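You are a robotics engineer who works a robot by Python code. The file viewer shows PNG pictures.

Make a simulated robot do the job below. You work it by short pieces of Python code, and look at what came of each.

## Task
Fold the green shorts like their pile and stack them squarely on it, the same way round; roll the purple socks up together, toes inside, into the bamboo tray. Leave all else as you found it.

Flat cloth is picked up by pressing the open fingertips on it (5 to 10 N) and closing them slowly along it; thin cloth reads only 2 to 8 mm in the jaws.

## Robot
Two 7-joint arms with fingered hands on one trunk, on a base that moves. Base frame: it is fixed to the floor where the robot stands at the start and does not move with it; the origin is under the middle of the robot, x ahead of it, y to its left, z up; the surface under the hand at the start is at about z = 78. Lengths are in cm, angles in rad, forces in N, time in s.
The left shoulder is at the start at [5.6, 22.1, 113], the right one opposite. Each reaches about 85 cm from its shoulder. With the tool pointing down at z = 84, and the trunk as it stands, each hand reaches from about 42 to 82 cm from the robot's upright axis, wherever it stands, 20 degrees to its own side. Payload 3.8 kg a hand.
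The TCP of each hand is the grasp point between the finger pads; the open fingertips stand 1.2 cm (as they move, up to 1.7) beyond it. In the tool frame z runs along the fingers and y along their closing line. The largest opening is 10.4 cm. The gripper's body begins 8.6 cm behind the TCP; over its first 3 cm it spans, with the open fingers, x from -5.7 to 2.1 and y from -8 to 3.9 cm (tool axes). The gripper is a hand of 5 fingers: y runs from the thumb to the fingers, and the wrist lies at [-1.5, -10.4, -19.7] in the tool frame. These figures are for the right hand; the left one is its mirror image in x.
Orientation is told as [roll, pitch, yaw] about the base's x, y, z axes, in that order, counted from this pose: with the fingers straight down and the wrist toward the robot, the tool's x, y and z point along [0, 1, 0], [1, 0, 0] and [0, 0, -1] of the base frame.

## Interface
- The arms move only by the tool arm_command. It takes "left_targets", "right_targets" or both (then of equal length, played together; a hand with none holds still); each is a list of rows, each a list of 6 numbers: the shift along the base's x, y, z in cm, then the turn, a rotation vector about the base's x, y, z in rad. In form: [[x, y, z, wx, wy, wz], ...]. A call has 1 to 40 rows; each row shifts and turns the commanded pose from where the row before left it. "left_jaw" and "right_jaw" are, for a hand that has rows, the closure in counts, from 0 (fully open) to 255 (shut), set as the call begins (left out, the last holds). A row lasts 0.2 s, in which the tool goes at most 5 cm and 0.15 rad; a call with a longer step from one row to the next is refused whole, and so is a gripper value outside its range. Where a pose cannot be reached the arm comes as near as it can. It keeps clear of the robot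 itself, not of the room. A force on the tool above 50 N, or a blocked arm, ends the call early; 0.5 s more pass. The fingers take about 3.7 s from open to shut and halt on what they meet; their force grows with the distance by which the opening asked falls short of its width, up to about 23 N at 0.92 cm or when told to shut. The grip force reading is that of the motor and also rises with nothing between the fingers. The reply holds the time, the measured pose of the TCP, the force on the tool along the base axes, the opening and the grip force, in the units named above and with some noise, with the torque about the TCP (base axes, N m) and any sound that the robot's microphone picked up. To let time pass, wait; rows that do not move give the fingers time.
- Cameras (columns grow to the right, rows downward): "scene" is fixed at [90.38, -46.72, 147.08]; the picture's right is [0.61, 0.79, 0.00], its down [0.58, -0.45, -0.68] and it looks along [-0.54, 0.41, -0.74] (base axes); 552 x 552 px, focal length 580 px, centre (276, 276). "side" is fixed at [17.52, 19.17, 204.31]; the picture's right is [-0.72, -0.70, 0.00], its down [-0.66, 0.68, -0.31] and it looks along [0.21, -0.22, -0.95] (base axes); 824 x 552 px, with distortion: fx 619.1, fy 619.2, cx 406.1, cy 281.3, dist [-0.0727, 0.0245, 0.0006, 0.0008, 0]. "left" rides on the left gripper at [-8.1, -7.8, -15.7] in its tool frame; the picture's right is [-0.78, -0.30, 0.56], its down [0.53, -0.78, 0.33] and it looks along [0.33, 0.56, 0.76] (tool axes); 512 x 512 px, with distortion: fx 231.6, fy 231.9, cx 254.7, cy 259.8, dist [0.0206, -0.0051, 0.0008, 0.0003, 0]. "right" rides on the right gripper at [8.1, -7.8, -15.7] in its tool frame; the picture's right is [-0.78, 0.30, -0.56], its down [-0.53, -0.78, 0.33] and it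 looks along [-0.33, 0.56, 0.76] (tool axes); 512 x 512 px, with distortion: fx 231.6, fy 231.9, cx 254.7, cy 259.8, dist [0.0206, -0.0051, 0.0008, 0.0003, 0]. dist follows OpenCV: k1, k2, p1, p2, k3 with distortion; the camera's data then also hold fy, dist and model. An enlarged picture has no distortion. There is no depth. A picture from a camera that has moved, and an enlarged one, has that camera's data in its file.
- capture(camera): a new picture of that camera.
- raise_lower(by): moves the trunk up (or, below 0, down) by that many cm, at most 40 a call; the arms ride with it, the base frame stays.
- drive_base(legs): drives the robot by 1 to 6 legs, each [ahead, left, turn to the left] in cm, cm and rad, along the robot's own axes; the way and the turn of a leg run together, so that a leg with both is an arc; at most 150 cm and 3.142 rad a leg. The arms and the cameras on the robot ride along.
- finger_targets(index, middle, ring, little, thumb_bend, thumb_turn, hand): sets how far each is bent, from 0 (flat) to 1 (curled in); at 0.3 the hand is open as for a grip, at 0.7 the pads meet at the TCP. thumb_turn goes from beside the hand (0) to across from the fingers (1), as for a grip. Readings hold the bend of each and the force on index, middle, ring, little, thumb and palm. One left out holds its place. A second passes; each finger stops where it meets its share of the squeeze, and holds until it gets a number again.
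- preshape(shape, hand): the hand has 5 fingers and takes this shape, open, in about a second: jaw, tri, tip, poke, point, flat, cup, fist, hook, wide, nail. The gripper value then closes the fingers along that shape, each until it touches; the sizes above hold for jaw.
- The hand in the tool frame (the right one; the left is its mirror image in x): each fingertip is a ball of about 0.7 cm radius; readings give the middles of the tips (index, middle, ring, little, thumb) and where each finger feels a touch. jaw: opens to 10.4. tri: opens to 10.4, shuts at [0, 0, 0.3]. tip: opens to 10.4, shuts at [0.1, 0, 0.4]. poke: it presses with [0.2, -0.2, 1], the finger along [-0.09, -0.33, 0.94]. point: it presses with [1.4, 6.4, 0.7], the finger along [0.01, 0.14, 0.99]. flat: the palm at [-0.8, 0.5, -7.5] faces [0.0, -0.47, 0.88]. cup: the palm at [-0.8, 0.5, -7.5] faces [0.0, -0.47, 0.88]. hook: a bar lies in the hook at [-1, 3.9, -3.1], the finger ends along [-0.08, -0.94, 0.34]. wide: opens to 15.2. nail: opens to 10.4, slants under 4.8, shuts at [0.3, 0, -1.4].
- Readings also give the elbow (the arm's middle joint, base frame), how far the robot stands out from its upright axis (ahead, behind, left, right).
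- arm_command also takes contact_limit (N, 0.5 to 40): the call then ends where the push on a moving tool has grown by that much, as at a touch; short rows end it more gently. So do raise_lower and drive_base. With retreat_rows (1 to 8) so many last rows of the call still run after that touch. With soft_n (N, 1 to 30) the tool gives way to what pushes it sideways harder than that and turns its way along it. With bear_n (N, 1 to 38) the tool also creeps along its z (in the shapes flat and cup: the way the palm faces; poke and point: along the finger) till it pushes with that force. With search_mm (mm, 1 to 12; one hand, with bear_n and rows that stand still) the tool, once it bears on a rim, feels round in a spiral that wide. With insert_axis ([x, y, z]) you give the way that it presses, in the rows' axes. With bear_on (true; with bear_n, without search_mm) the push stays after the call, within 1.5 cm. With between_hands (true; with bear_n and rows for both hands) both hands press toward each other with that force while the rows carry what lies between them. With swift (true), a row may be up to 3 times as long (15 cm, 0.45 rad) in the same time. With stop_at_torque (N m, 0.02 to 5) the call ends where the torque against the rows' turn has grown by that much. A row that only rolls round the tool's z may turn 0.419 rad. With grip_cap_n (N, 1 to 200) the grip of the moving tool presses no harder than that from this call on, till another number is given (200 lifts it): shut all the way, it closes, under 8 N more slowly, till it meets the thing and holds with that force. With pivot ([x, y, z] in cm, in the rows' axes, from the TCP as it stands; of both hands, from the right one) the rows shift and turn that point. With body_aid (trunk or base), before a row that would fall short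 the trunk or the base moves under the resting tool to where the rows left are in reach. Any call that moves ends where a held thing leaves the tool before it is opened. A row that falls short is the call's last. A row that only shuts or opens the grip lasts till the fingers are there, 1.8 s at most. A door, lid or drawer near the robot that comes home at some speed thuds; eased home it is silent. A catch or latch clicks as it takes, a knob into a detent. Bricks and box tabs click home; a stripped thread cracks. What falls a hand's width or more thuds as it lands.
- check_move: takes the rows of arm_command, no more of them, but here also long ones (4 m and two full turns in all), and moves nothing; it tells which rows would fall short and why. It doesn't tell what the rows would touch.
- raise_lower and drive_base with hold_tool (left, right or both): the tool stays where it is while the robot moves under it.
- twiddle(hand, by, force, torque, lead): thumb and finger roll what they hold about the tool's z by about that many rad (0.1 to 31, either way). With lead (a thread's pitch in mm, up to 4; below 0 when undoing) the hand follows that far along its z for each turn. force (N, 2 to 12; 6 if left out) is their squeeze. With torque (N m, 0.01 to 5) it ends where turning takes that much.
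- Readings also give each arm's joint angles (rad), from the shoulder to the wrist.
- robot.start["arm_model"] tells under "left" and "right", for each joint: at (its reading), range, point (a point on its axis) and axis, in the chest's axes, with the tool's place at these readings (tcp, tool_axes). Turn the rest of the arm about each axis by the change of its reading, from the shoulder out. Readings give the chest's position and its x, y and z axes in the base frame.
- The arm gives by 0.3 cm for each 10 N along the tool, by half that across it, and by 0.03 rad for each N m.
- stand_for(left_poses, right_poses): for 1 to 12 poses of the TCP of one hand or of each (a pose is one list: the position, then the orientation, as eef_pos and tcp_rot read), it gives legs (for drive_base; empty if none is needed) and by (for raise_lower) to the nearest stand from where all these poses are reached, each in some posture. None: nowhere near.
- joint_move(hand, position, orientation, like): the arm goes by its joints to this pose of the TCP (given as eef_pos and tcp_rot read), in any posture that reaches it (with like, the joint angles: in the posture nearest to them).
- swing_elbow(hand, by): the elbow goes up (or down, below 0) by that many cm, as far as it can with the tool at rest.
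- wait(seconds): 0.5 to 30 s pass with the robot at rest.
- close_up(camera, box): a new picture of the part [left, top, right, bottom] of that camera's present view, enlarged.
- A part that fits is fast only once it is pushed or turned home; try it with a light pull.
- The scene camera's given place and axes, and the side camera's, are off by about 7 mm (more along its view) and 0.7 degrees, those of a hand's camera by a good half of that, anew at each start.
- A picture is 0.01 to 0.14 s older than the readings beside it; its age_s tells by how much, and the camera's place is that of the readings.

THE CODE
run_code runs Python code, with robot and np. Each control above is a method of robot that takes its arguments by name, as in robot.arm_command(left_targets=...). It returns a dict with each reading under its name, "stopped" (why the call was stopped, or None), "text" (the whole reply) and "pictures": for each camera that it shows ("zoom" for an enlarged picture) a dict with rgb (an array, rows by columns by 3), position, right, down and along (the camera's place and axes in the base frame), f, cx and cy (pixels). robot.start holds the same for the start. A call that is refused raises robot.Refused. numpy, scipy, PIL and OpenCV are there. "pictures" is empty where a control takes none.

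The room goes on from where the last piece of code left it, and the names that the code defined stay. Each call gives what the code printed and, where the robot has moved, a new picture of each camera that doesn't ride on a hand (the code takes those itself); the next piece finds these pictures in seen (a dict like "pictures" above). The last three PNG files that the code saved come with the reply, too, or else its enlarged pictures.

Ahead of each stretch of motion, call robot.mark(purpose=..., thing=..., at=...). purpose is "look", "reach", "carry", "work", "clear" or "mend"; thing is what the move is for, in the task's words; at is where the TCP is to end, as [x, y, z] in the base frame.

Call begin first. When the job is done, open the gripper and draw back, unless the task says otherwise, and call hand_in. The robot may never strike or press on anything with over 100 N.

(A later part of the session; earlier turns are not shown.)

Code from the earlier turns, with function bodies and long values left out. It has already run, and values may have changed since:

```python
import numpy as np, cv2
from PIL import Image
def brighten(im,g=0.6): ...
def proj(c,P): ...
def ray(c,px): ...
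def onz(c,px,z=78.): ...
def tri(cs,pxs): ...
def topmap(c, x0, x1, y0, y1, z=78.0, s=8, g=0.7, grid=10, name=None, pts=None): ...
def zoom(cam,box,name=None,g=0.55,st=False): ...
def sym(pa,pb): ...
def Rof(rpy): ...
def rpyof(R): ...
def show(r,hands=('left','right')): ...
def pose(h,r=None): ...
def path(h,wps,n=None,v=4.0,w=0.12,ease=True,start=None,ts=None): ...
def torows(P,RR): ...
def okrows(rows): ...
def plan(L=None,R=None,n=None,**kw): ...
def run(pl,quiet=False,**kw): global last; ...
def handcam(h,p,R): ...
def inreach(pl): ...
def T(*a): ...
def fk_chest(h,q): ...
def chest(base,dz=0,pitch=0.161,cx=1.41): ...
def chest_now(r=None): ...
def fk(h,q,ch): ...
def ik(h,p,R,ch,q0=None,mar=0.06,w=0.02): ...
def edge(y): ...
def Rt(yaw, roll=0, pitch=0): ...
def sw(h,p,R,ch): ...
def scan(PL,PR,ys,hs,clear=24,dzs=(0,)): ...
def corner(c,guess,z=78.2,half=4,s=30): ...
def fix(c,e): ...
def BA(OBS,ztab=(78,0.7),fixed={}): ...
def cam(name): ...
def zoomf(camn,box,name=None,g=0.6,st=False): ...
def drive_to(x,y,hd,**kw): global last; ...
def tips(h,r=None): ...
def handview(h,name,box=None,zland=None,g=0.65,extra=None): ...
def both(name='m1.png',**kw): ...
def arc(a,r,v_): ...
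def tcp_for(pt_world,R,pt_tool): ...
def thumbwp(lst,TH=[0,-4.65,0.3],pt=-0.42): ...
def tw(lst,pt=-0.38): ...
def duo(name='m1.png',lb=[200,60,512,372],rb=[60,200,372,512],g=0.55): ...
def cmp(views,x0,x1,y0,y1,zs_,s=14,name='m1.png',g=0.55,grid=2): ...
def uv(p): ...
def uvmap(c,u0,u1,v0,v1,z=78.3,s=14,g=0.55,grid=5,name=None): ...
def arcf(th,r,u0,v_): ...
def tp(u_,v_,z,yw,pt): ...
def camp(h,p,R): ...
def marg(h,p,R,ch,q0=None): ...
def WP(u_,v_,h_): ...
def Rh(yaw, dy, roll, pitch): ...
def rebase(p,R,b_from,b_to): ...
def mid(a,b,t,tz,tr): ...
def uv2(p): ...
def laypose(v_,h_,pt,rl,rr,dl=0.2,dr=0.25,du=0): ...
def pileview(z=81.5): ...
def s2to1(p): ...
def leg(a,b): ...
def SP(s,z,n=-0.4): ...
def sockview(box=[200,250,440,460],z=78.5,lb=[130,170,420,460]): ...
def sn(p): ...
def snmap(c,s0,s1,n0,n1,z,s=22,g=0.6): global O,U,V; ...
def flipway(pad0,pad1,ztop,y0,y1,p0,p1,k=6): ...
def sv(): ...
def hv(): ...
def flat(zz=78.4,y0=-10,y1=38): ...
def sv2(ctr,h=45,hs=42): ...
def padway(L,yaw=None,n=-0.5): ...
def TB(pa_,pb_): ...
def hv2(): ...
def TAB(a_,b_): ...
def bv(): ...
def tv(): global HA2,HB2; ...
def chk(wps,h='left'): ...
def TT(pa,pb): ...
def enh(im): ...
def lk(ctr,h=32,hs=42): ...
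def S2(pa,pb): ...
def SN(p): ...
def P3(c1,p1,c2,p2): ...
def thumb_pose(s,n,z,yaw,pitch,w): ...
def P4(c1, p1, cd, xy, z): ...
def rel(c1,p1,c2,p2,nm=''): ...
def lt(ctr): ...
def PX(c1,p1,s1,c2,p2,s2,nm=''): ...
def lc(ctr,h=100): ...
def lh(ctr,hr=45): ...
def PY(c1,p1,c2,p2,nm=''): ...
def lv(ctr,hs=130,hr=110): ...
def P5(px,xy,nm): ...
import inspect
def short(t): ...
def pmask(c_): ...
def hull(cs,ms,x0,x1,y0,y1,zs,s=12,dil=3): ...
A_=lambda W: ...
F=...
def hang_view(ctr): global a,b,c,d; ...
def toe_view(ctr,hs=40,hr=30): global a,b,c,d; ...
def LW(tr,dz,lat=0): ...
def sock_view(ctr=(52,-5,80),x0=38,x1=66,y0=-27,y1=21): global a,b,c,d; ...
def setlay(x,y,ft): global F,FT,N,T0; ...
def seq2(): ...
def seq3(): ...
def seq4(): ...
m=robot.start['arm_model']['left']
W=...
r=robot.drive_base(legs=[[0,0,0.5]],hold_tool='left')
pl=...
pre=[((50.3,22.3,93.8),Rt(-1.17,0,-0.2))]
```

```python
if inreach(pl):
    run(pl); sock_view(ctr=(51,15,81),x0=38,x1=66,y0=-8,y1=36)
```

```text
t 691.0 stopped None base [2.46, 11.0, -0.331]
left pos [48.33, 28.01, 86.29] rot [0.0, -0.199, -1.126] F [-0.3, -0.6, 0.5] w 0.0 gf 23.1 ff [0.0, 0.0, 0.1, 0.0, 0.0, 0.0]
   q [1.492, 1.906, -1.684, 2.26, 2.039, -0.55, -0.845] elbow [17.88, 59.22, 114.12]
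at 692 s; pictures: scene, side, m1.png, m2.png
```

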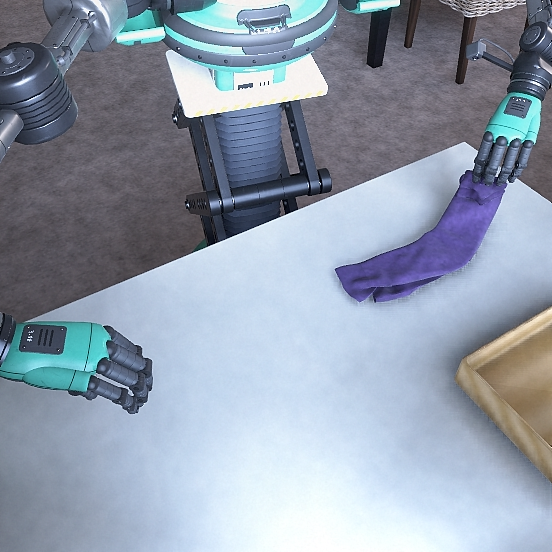

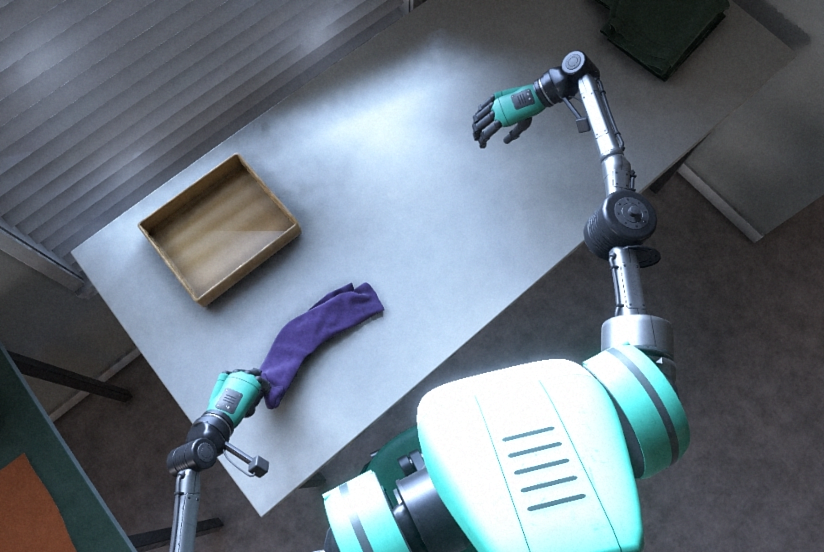

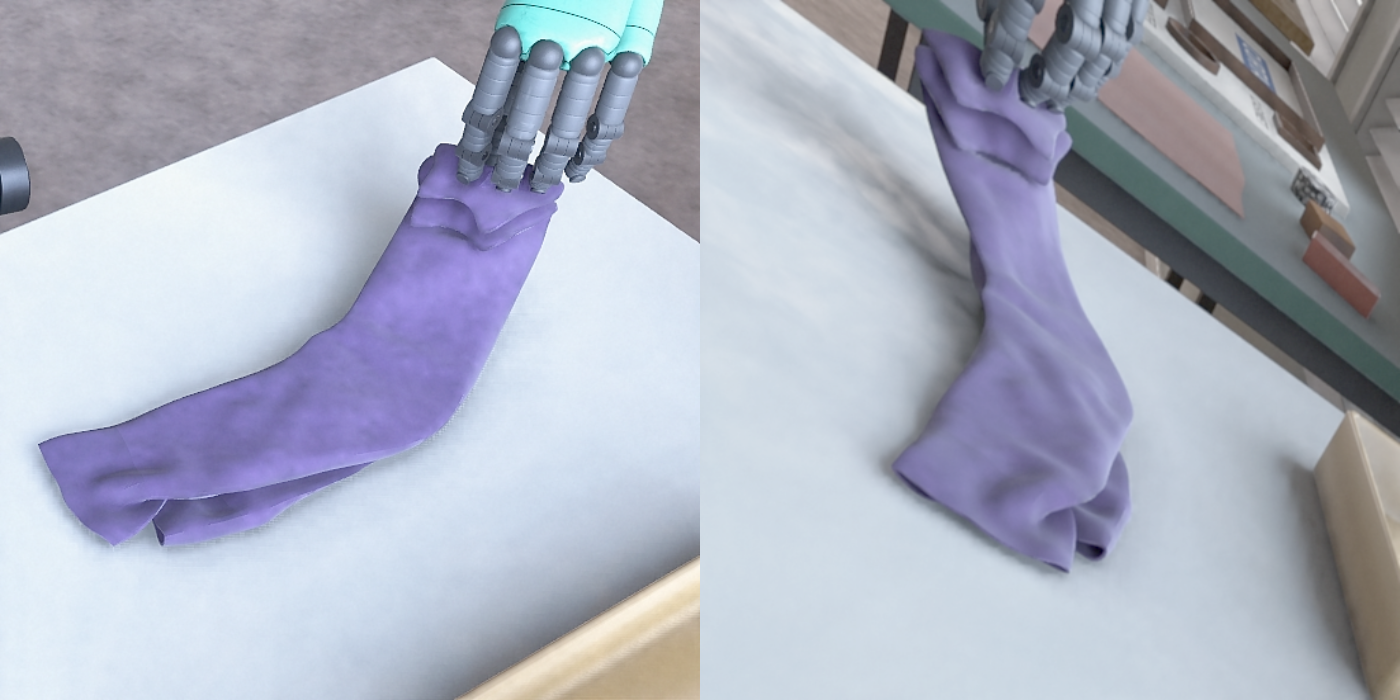

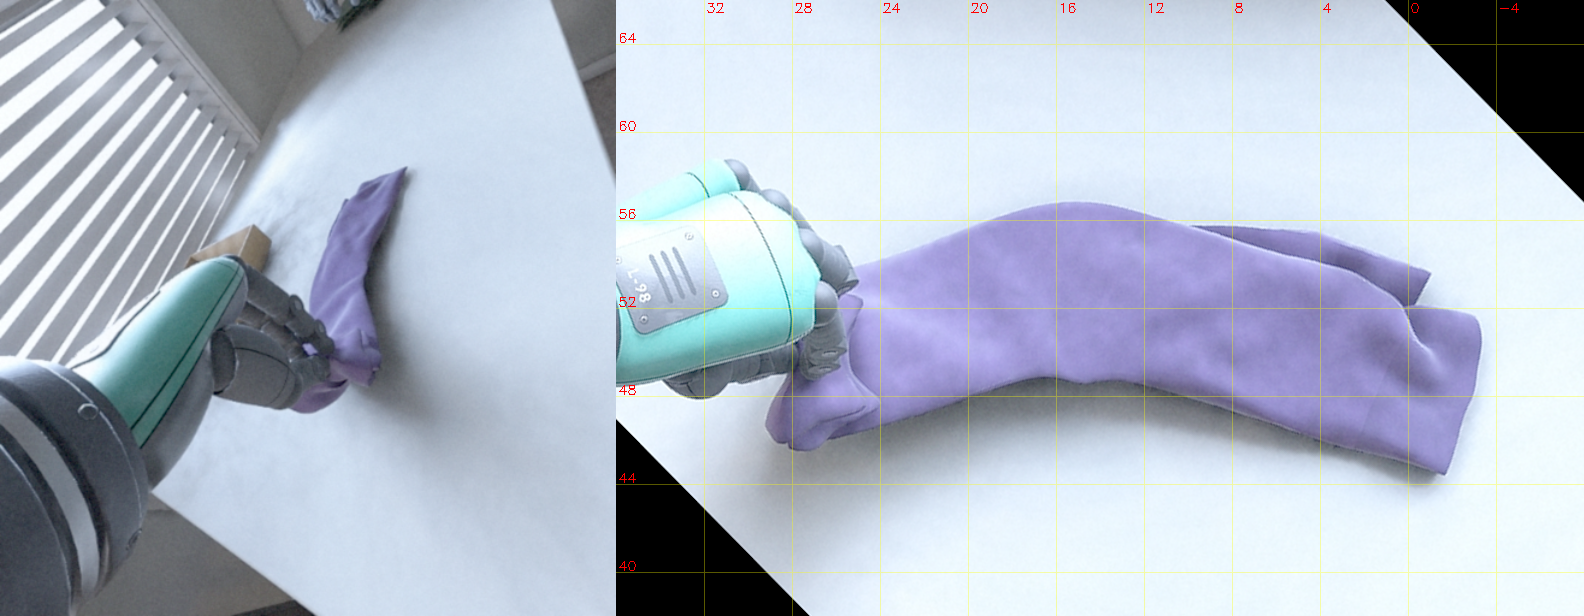

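```python
setlay(47.3,31.2,-1.25)
robot.mark(purpose='work',thing='purple socks: tuck the toes in and roll',at=[float(x) for x in SP(14.4,82,0)])
Wa=padway([(4.2,84.4,0.06,-1.17,0),(6.2,83.9,0.4,-1.22,0),(8.2,83.5,0.72,-1.25,0)])
Wb=padway([(10.2,83.2,0.9,-1.26,0),(12.2,82.6,1.0,-1.27,0),(13.4,82,1.05,-1.27,0),(14.4,81.75,1.07,-1.27,0)])
print(short(robot.check_move(**plan(L=Wa+Wb,v=1.0,w=0.07))['text']))
pl=plan(L=Wa,v=0.8,w=0.06)
if inreach(pl):
    run(pl); lk(SP(7.5,81,0),h=30,hs=42)
```

```text
OK
t 696.5 stopped None base [2.46, 11.0, -0.331]
left pos [50.03, 23.24, 83.78] rot [0.009, 0.714, -1.242] F [0.8, -1.4, 1.5] w 0.0 gf 22.6 ff [0.0, 0.0, 0.0, 0.0, 0.1, 0.0]
   q [1.545, 1.086, -1.562, 1.941, 1.421, -1.524, -0.056] elbow [38.1, 48.11, 109.78]
at 697 s; pictures: scene, side, m1.png, m2.png
```

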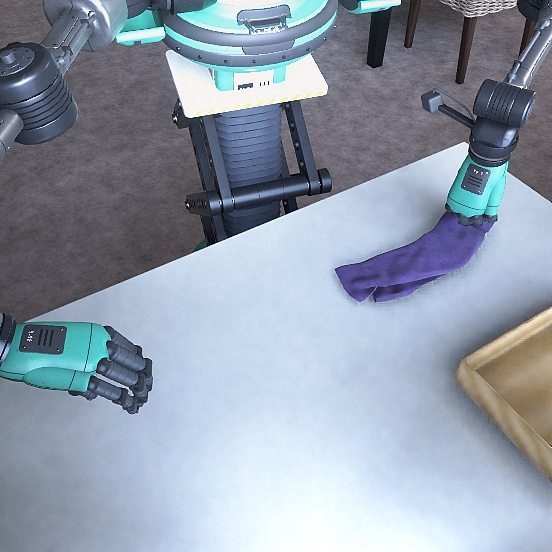

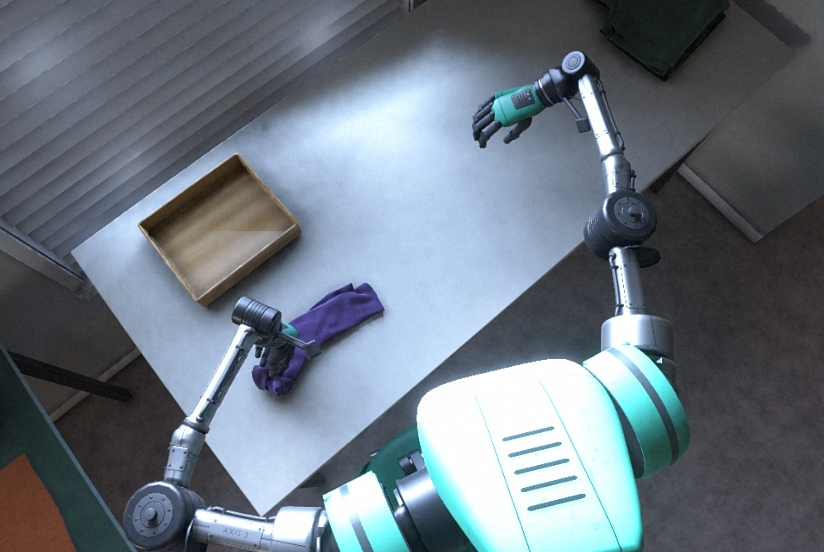

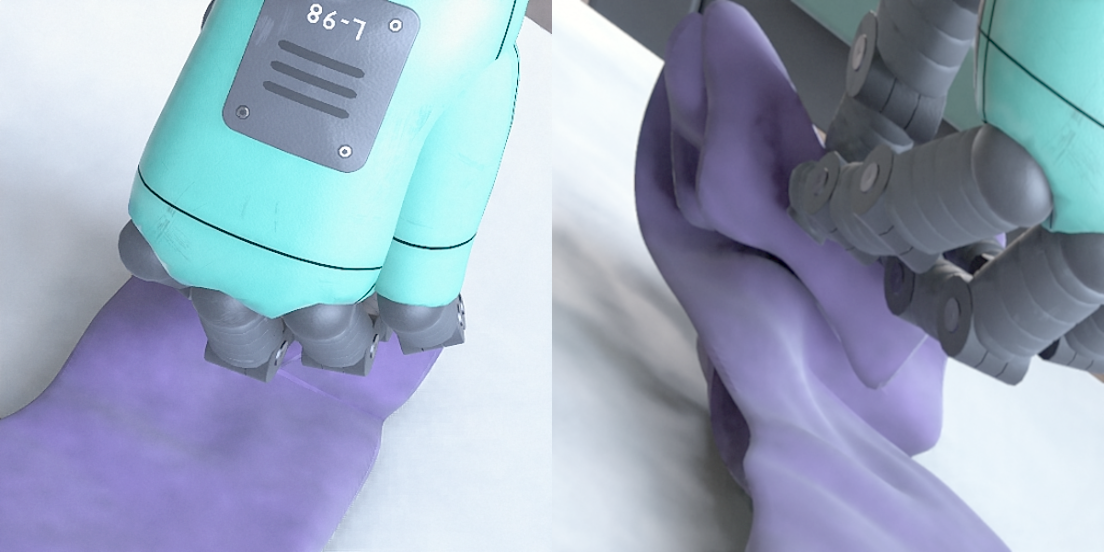

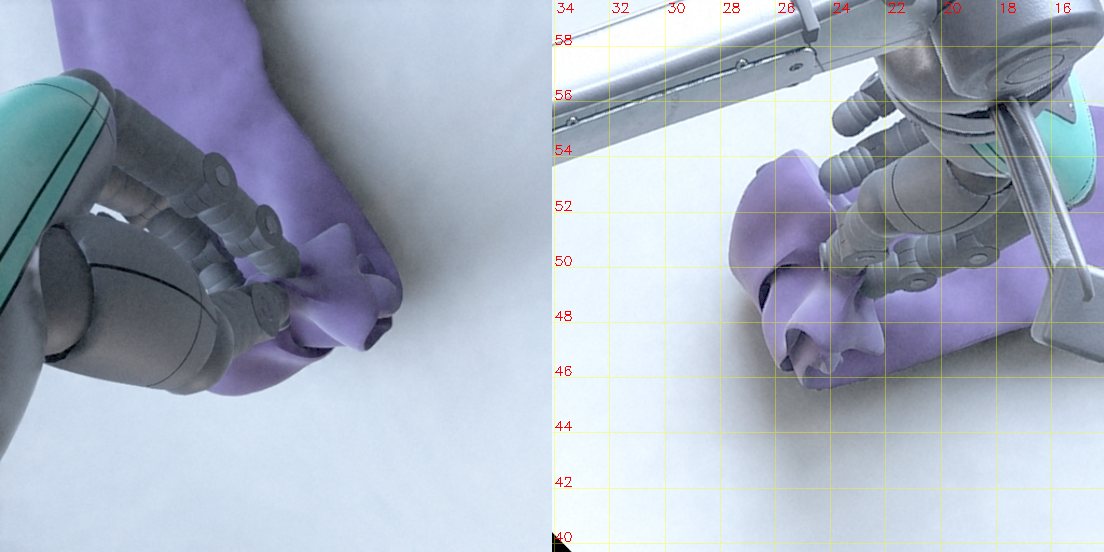

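```python
pl=plan(L=padway([(10.2,83.1,0.9,-1.26,0),(12.2,82.5,1.0,-1.27,0)]),v=0.7,w=0.05)
if inreach(pl):
    run(pl); a,b,c,d=lk(SP(10.5,80.5,0),h=30,hs=42)
    c=zoomf('left',[200,230,380,410]); b=zoomf('right',[proj(cam('right'),SP(10.5,80.5,0))[0]-24,proj(cam('right'),SP(10.5,80.5,0))[1]-24,proj(cam('right'),SP(10.5,80.5,0))[0]+24,proj(cam('right'),SP(10.5,80.5,0))[1]+24])
    Image.fromarray(np.hstack([cv2.resize(brighten(c['rgb'],0.5),(700,700)),cv2.resize(brighten(b['rgb'],0.5),(700,700))])).save('m3.png')
```

```text
t 699.4 stopped None base [2.46, 11.0, -0.331]
left pos [51.17, 19.32, 82.7] rot [-0.004, 1.004, -1.27] F [1.7, -1.6, 2.1] w 0.0 gf 23.2 ff [0.1, 0.0, 0.0, 0.0, 0.1, 0.1]
   q [1.548, 0.728, -1.63, 1.627, 1.414, -1.754, -0.024] elbow [42.8, 38.8, 108.19]
at 699 s; pictures: scene, side, m1.png, m2.png, m3.png
```

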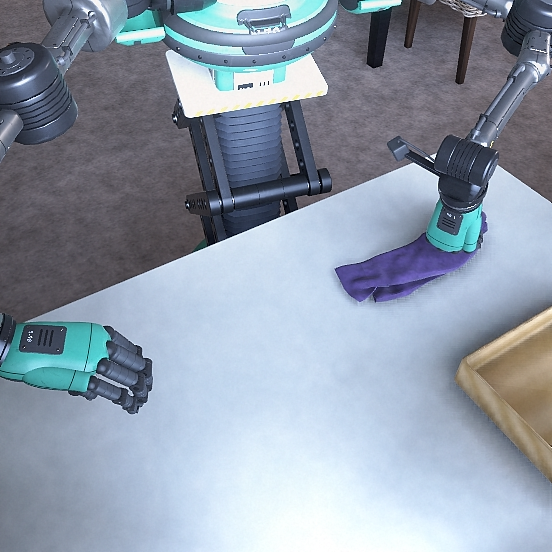

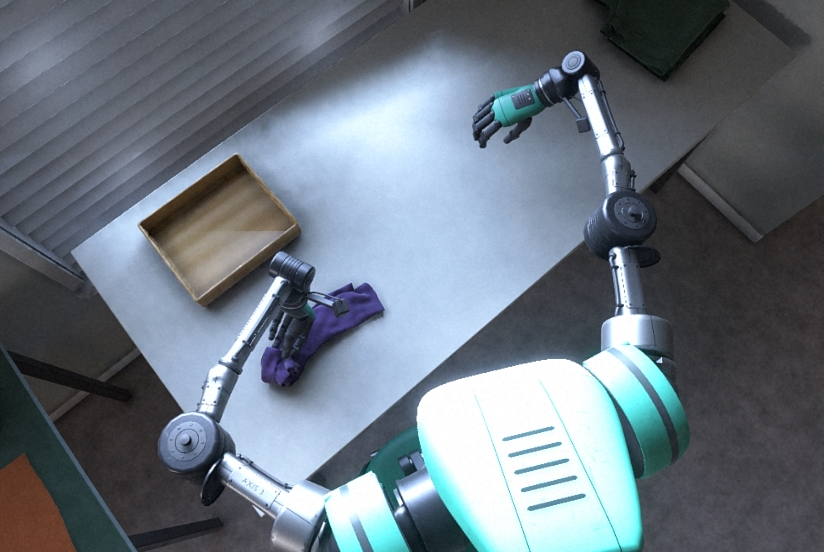

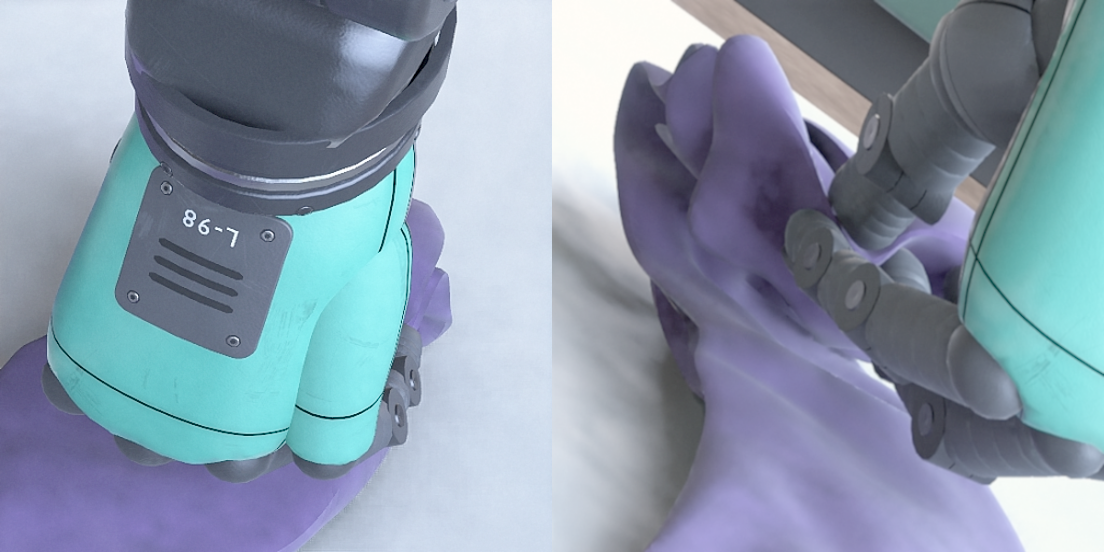

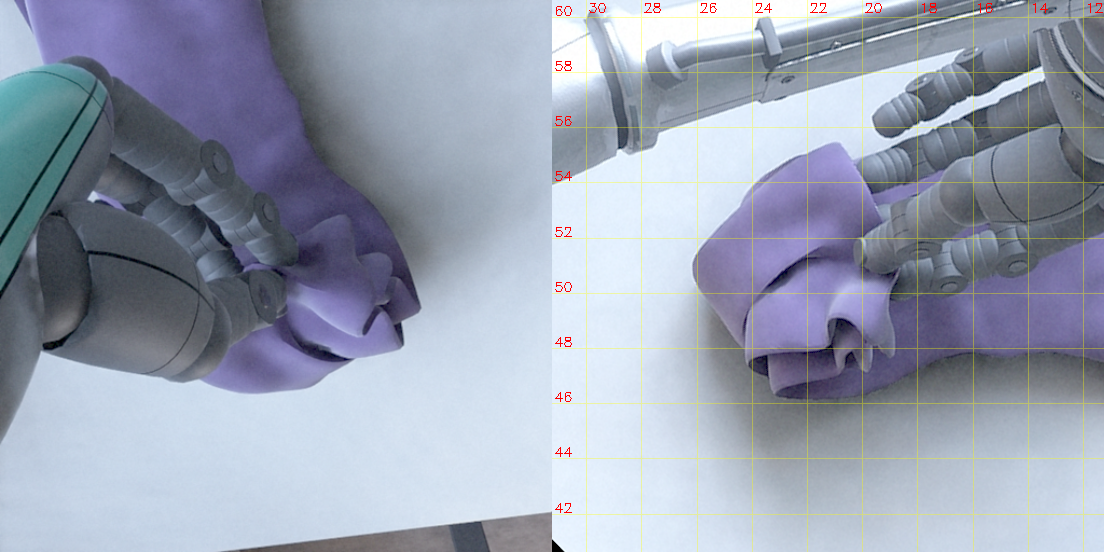

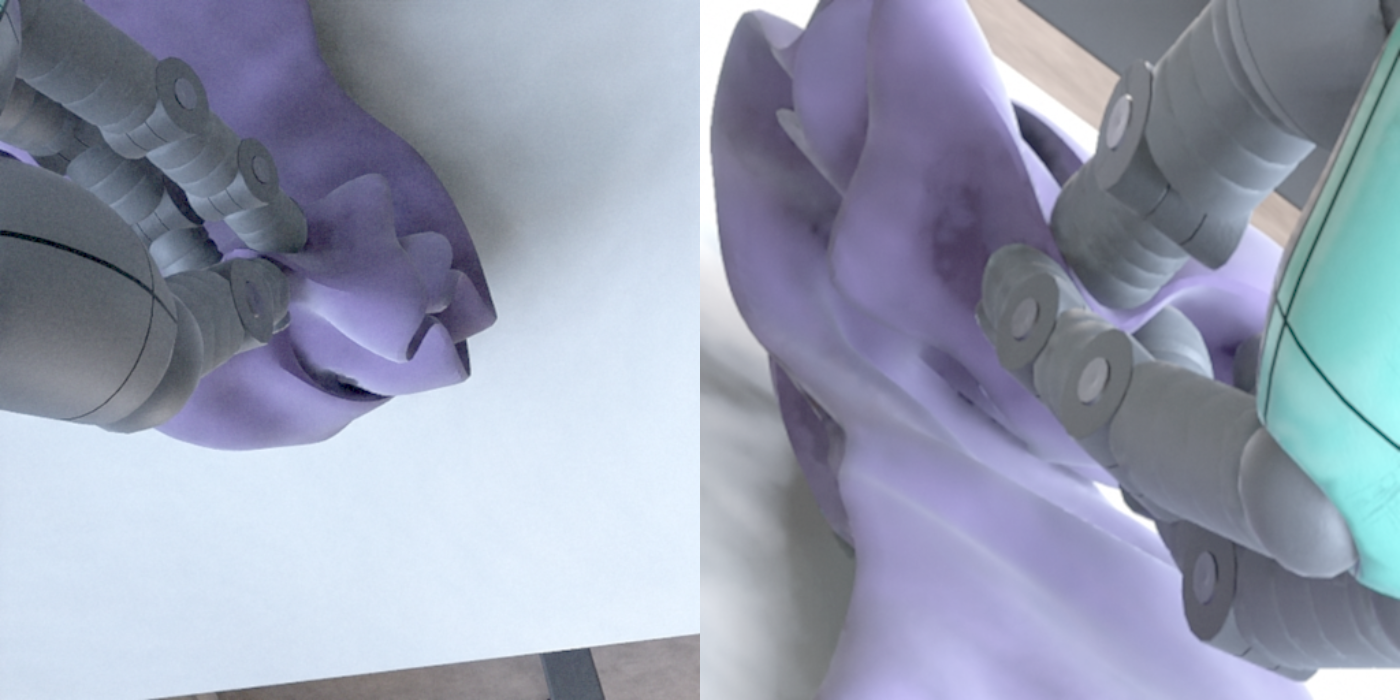

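```python
pl=plan(L=padway([(13.5,82.05,1.05,-1.27,0),(14.5,81.75,1.07,-1.27,0)]),v=0.6,w=0.05)
def close3(ctr,h=26):
    global a,b,c,d
    a,b,c,d=lk(ctr,h=30,hs=42)
    u=proj(cam('right'),ctr); b=zoomf('right',[u[0]-h,u[1]-h,u[0]+h,u[1]+h]); u=np.clip(proj(cam('left'),ctr),90,422); c=zoomf('left',[u[0]-90,u[1]-90,u[0]+90,u[1]+90])
    Image.fromarray(np.hstack([cv2.resize(brighten(c['rgb'],0.5),(700,700)),cv2.resize(brighten(b['rgb'],0.5),(700,700))])).save('m3.png')
if inreach(pl):
    run(pl); close3(SP(11.5,80.5,0))
```

```text
t 701.1 stopped None base [2.46, 11.0, -0.331]
left pos [51.96, 17.11, 81.86] rot [0.0, 1.073, -1.273] F [1.6, -1.4, 2.1] w 0.0 gf 23.2 ff [0.0, 0.0, 0.0, 0.0, 0.0, 0.1]
   q [1.538, 0.592, -1.649, 1.475, 1.407, -1.796, -0.04] elbow [43.62, 35.0, 107.51]
at 701 s; pictures: scene, side, m1.png, m2.png, m3.png
```

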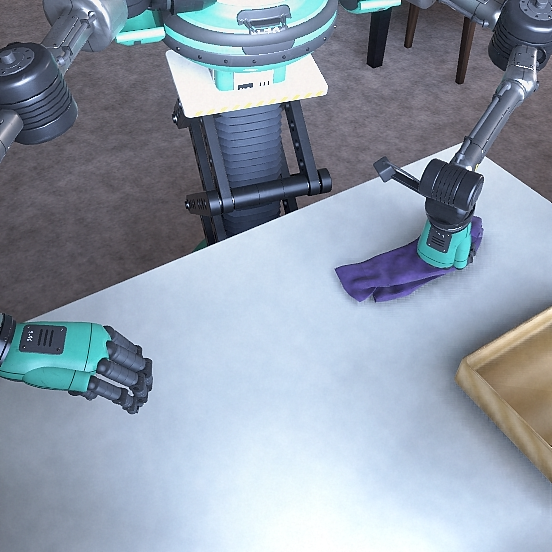

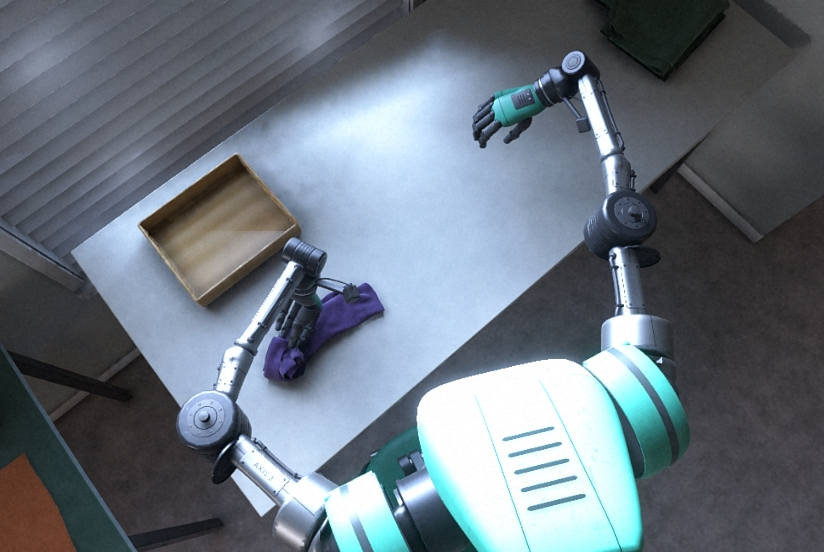

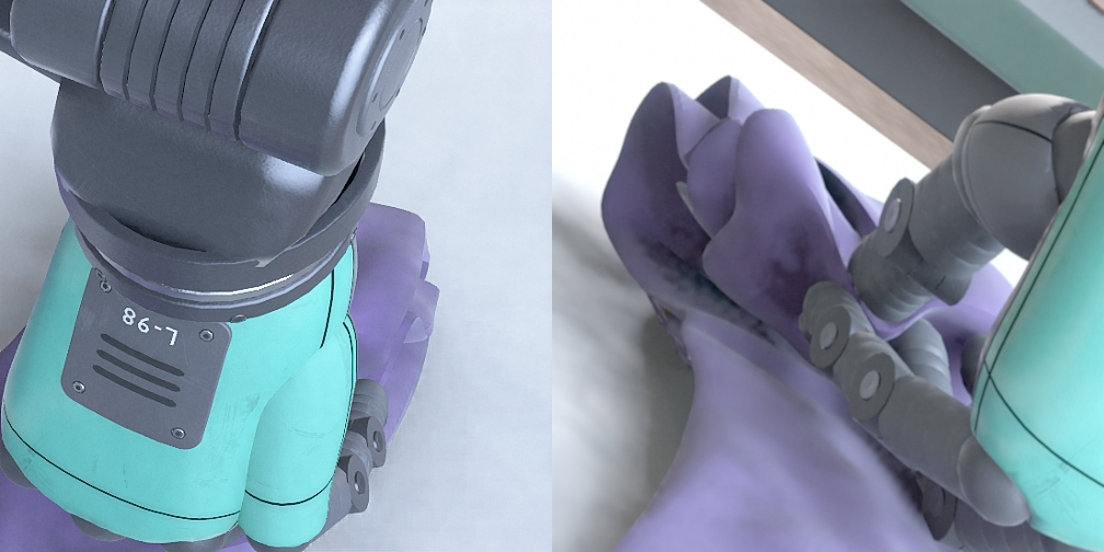

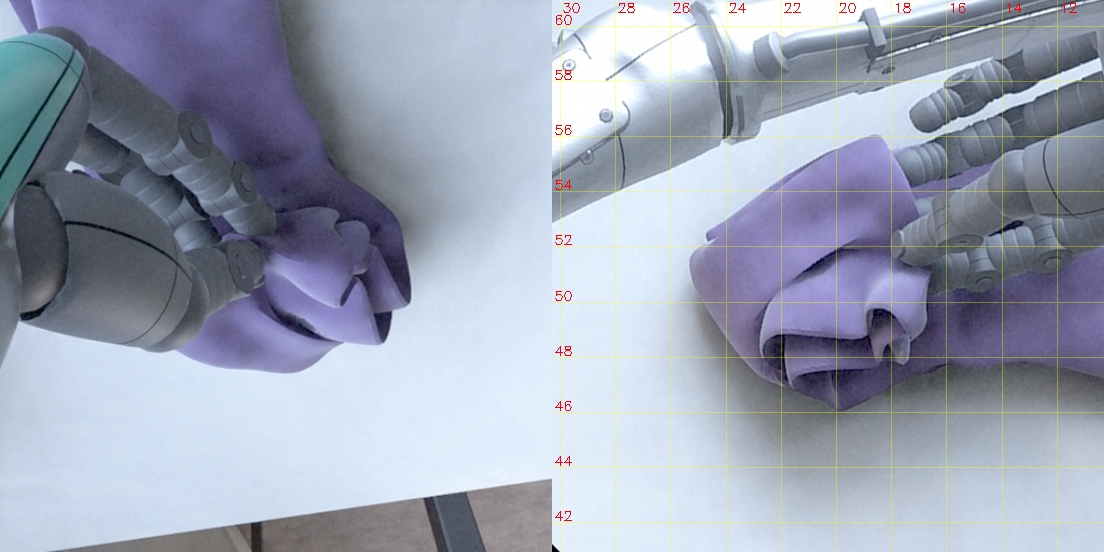

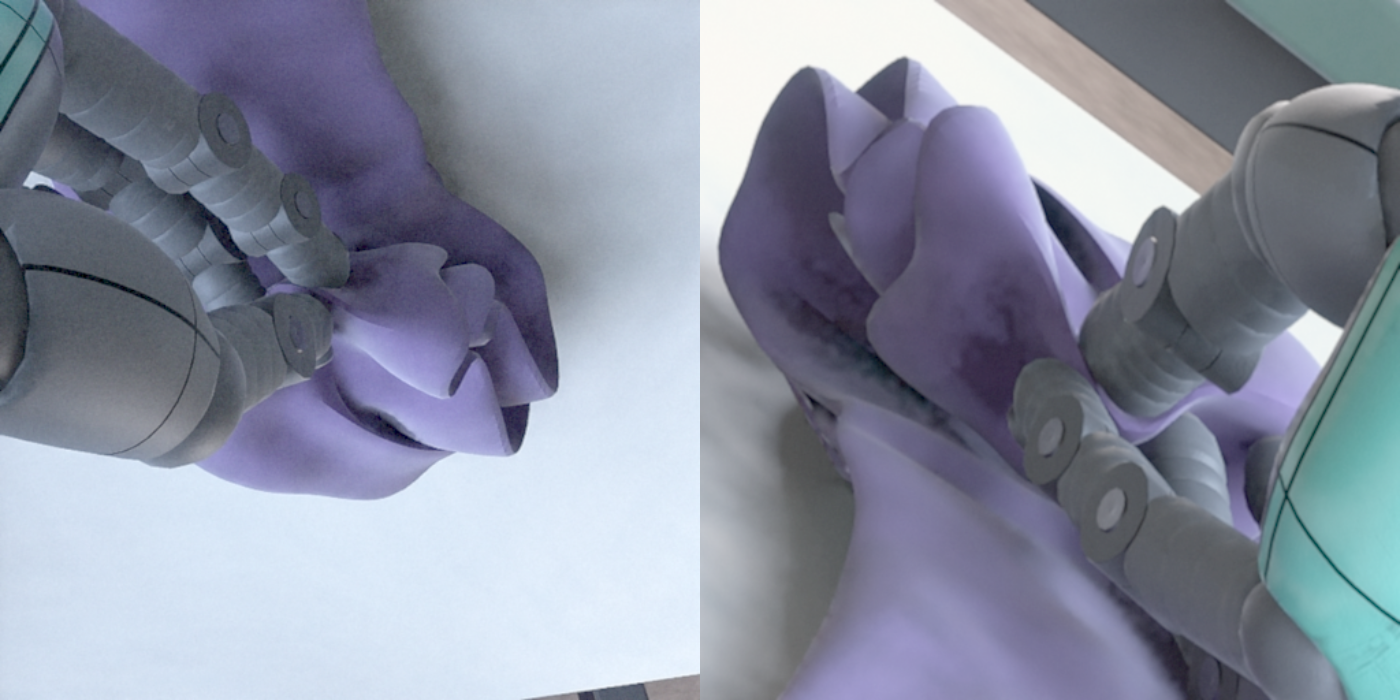

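```python
robot.mark(purpose='clear',thing='purple socks (first turn)',at=[float(x) for x in SP(17,87,0)])
row=lambda ds,dz:[float(F[0]*ds),float(F[1]*ds),dz,0,0,0]
pl={'left_targets':[row(0.05,0.05)]*2+[row(0.15,0.1)]*3+[row(0.45,0.25)]*4}
if inreach(pl):
    run(pl,left_jaw=192)
    pl=plan(L=padway([(17.6,84.8,0.95,-1.27,0),(16.5,87.5,0.7,-1.27,0)]),v=1.0,w=0.07)
    if inreach(pl):
        run(pl); close3(SP(11.5,80,0))
```

```text
t 704.1 stopped None base [2.46, 11.0, -0.331]
left pos [52.76, 14.9, 83.29] rot [0.003, 1.073, -1.269] F [1.8, -1.4, 2.2] w 2.66 gf 0.0 ff [0.0, 0.0, 0.1, 0.0, 0.0, 0.1]
   q [1.555, 0.518, -1.628, 1.395, 1.419, -1.827, -0.052] elbow [43.91, 32.8, 107.9]
t 706.3 stopped None base [2.46, 11.0, -0.331]
left pos [52.55, 15.27, 87.8] rot [-0.002, 0.696, -1.271] F [0.7, -1.3, 1.2] w 2.65 gf 0.0 ff [0.1, 0.1, 0.0, 0.1, 0.1, 0.0]
   q [1.597, 0.824, -1.489, 1.744, 1.475, -1.62, -0.026] elbow [42.02, 41.4, 110.0]
at 706 s; pictures: scene, side, m1.png, m2.png, m3.png
```

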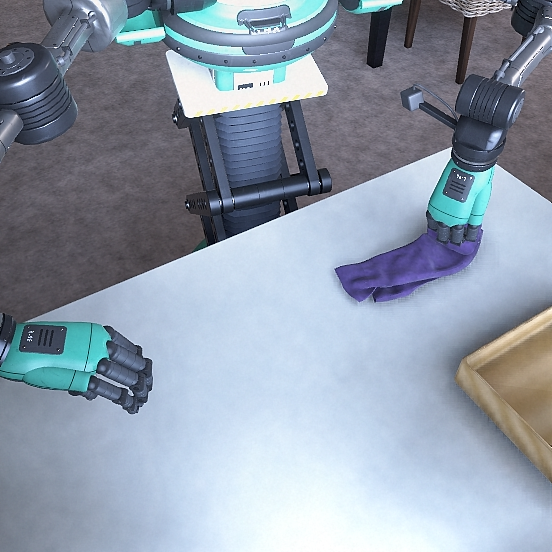

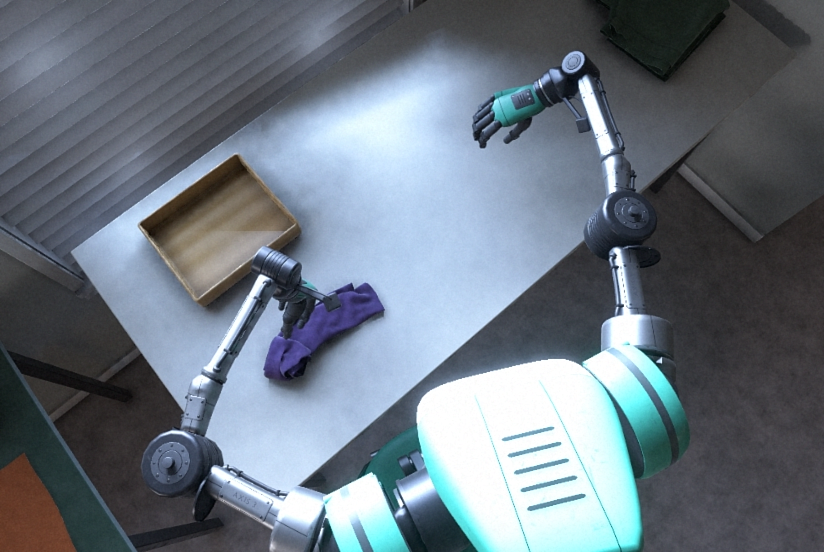

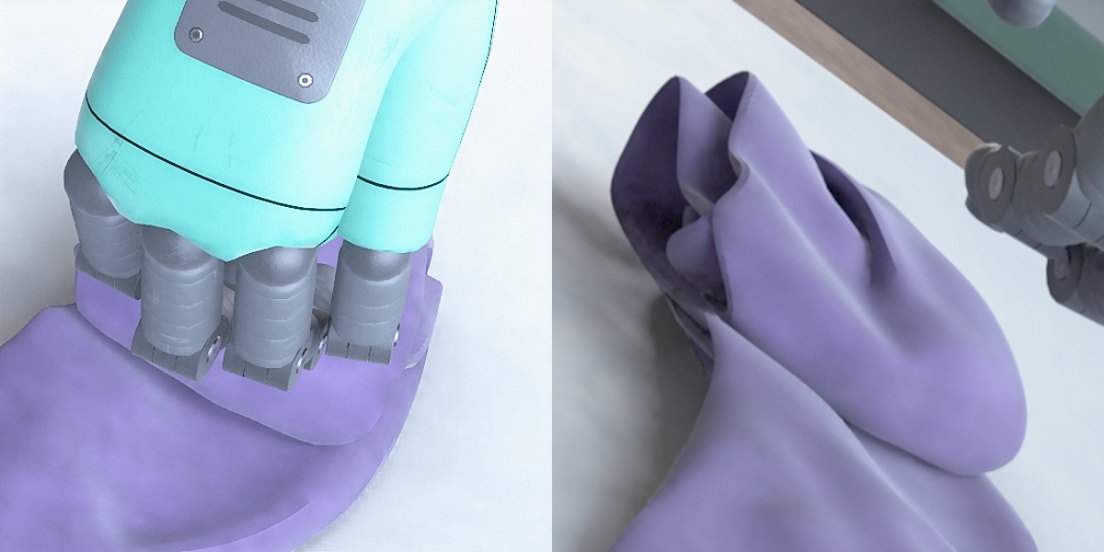

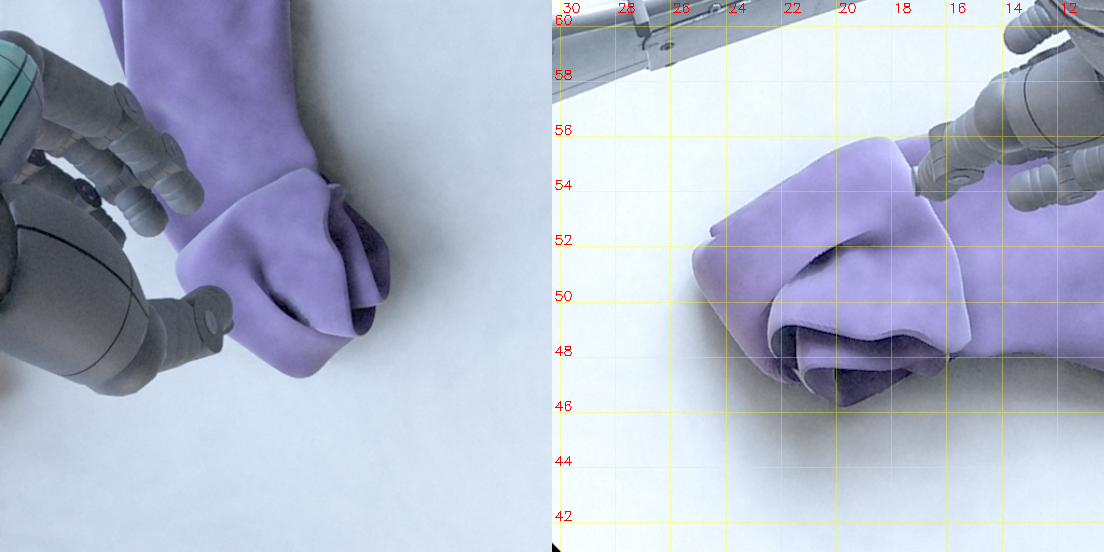

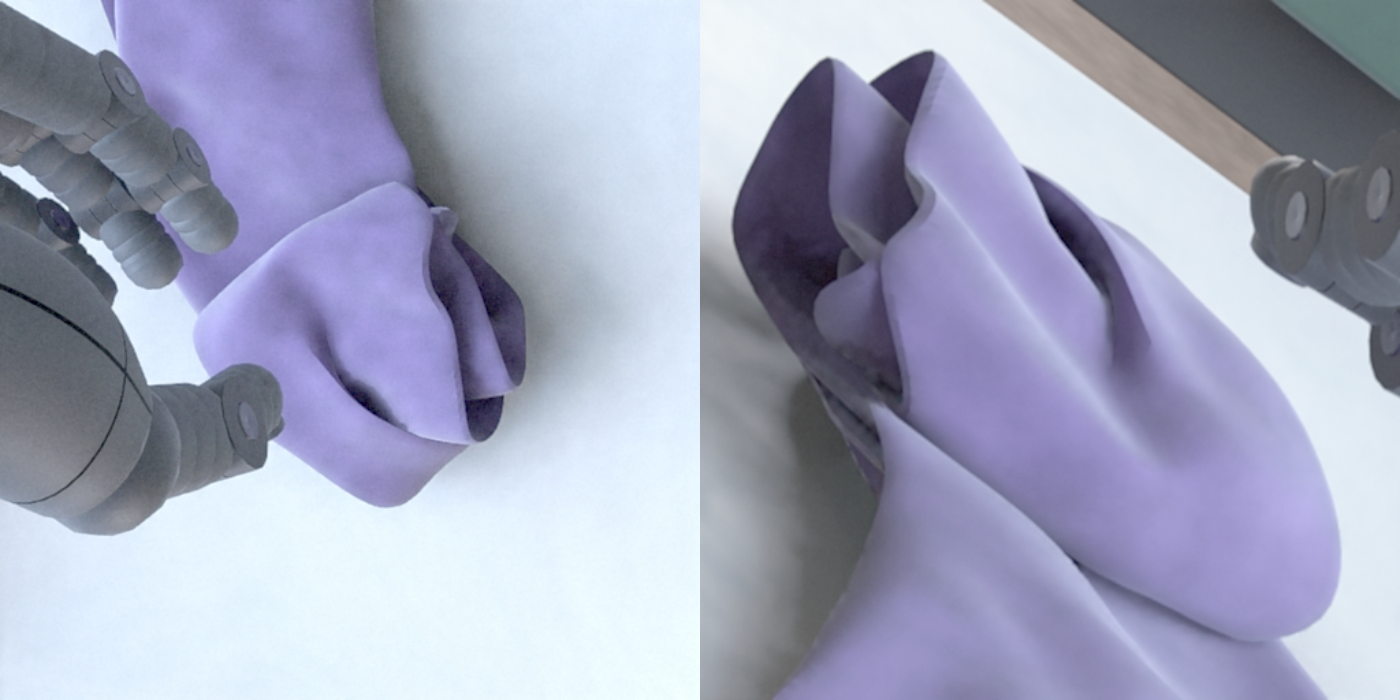

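```python
d=zoomf('side',[245,325,335,385]); Image.fromarray(np.hstack([cv2.resize(brighten(d['rgb'],0.5),(1050,700)),cv2.resize(brighten(c['rgb'],0.5),(700,700))])).save('m1.png')
PX(c,(470,443),700,b,(232,52),700,'outer ruffle top')
PX(c,(512,393),700,b,(128,58),700,'inner ruffle top')
PX(c,(525,312),700,b,(35,215),700,'side tip')
PX(c,(400,183),700,b,(207,410),700,'nose right')
PX(c,(197,320),700,b,(610,625),700,'nose left')
PX(c,(325,360),700,b,(430,370),700,'pleat end')
```

```text
outer ruffle top [48.3 22.6 82.2] s 8.5 n -1.8 [[0.0, -0.0], [0.0, 0.0]]
inner ruffle top [46.9 21.7 81.5] s 8.9 n -3.4 [[0.0, -0.0], [1.0, 1.0]]
side tip [46.  20.6 79.1] s 9.6 n -4.6 [[-2.0, 0.0], [-3.0, -2.0]]
nose right [48.3 15.7 79.7] s 15.0 n -3.9 [[-2.0, 0.0], [-3.0, -2.0]]
nose left [55.5 18.5 79. ] s 14.6 n 3.8 [[2.0, -0.0], [4.0, 1.0]]
pleat end [51.8 20.1 80.5] s 12.0 n 0.8 [[-2.0, 0.0], [-3.0, -1.0]]
at 706 s; pictures: m1.png
```

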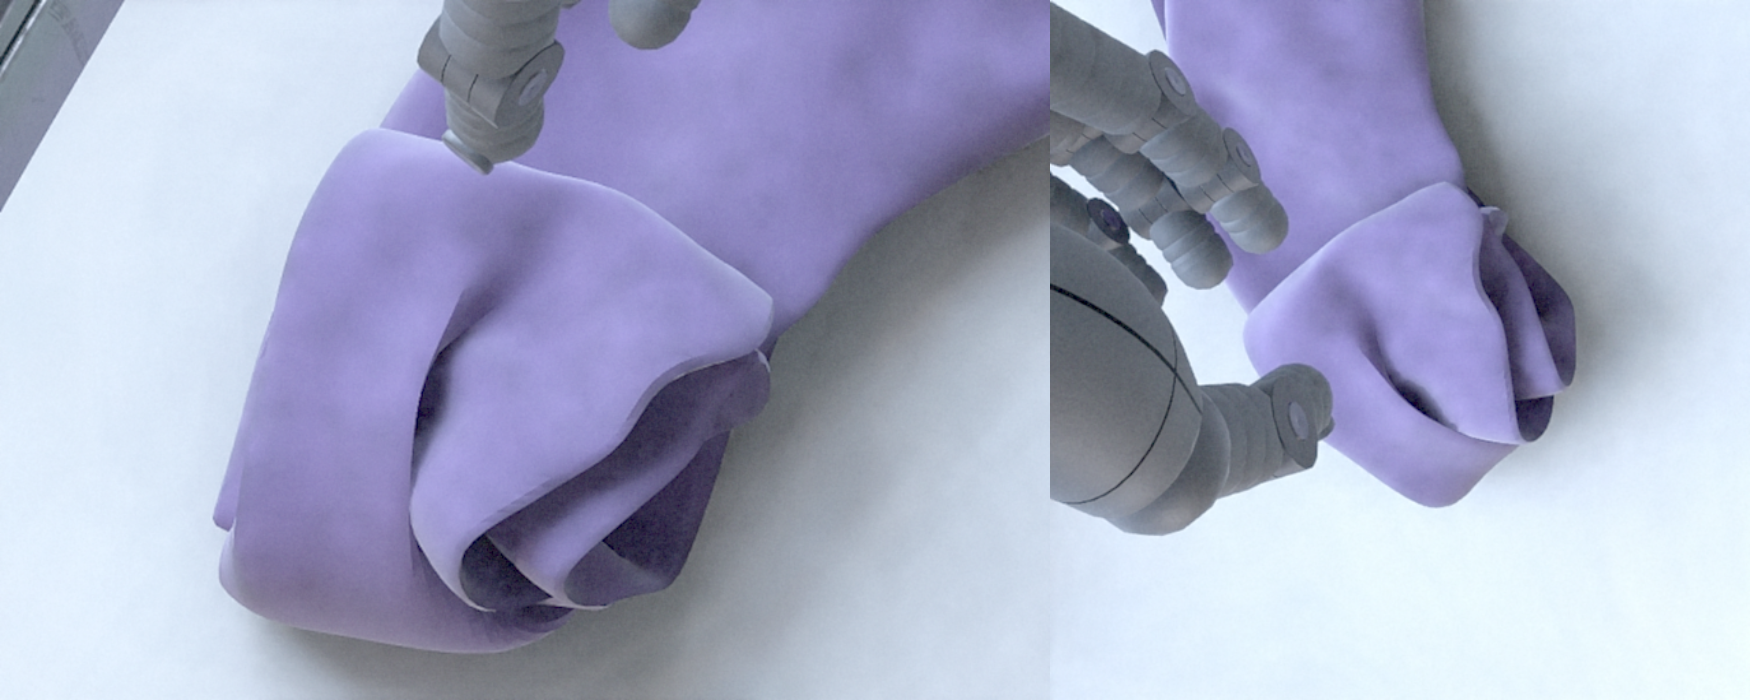

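```python
def flip3(yw=-1.17,rear=7.4,n0=0.0,p1=-0.45,p2=-0.55):
    app=padway([(11.5,89,0.2,-1.22,0)])+[thumb_pose(rear-2.6,n0,84.5,yw,p1+0.1,3.2),thumb_pose(rear-1.6,n0,80.2,yw,p1,3.2)]
    dn=[thumb_pose(rear-1.3,n0,78.8,yw,p1,3.2)]
    cl=[thumb_pose(rear+3.1,n0+0.3,78.8,yw,p2,-0.1)]
    return app,dn,cl
arc=padway([(12.2,81.6,-0.32,-1.2,0.2),(13.6,83.9,0,-1.28,0.0),(15.5,85.5,0.22,-1.38,-0.5),(17.7,85.8,0.48,-1.5,-1.4),(19.7,84.9,0.78,-1.62,-2.5),(21.2,83.3,1.02,-1.72,-3.5)])
for yw in (-1.1,-1.17,-1.25):
    app,dn,cl=flip3(yw)
    pl=plan(L=app+dn+cl+arc[:2],v=2.0,w=0.12); print(yw,len(pl['left_targets']),short(robot.check_move(**pl)['text']))
print(np.round(m['range'],2))
Image.fromarray(np.zeros((8,8,3),np.uint8)).save('m1.png')
```

```text
-1.1 23 OK
-1.17 23 OK
-1.25 23 OK
[[-1.15  2.97]
 [-0.4   2.57]
 [-2.57  2.57]
 [ 0.03  2.51]
 [-2.86  2.86]
 [-2.01  2.01]
 [-3.    3.  ]]
at 706 s; pictures: scene, side, m1.png
```

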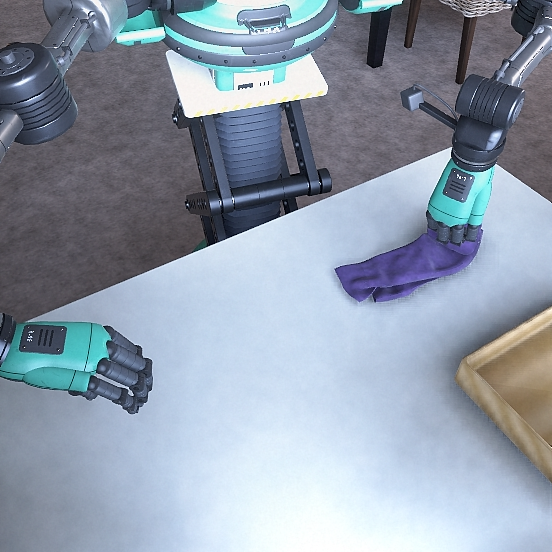

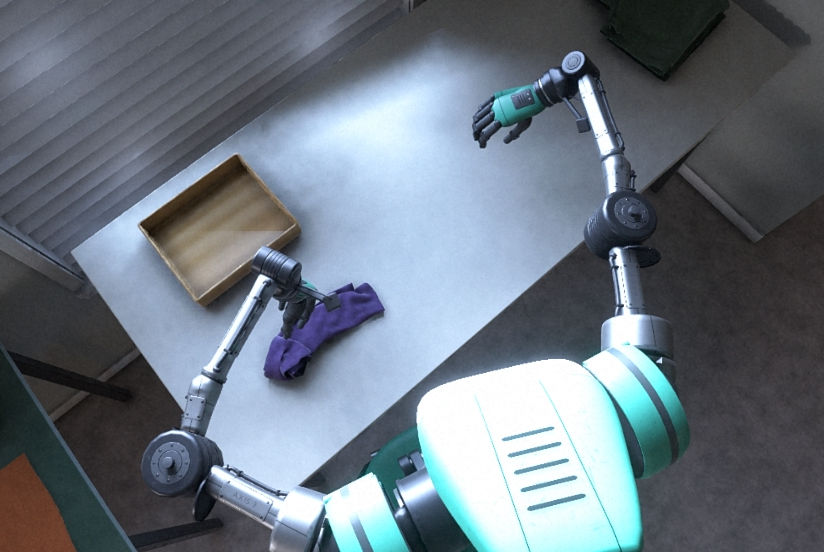

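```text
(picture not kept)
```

```python
yw=-1.15; rear=7.4
robot.mark(purpose='reach',thing='purple socks (rear of the first turn)',at=[float(x) for x in thumb_pose(rear-1.3,0,78.8,yw,-0.45,3.4)[0]])
app=padway([(11.5,89,0.2,-1.22,0)])+[thumb_pose(rear-2.6,0,84.5,yw,-0.35,3.4),thumb_pose(rear-1.9,0,80.6,yw,-0.45,3.4)]
pl=plan(L=app,v=1.6,w=0.1)
if inreach(pl):
    run(pl,left_jaw=171); close3(SP(9,80,0)); print([SN(t) for t in tips('left')])
```

```text
t 710.2 stopped None base [2.46, 11.0, -0.331]
left pos [49.96, 24.03, 81.94] rot [0.003, -0.445, -1.148] F [-0.5, 0.2, 0.3] w 3.34 gf 0.0 ff [0.1, 0.1, 0.1, 0.1, 0.0, 0.1]
   q [1.606, 1.763, -2.03, 2.128, 2.803, -0.332, -1.73] elbow [21.61, 58.72, 111.91]
['[50.4 21.6 82.6] s 10.0 n -0.1', '[51.9 22.4 82.7] s 9.8 n 1.6', '[53.3 23.2 82.9] s 9.5 n 3.2', '[54.6 24.  84.2] s 9.2 n 4.7', '[49.1 26.  80.6] s 5.5 n 0.0']
at 710 s; pictures: scene, side, m1.png, m2.png, m3.png
```

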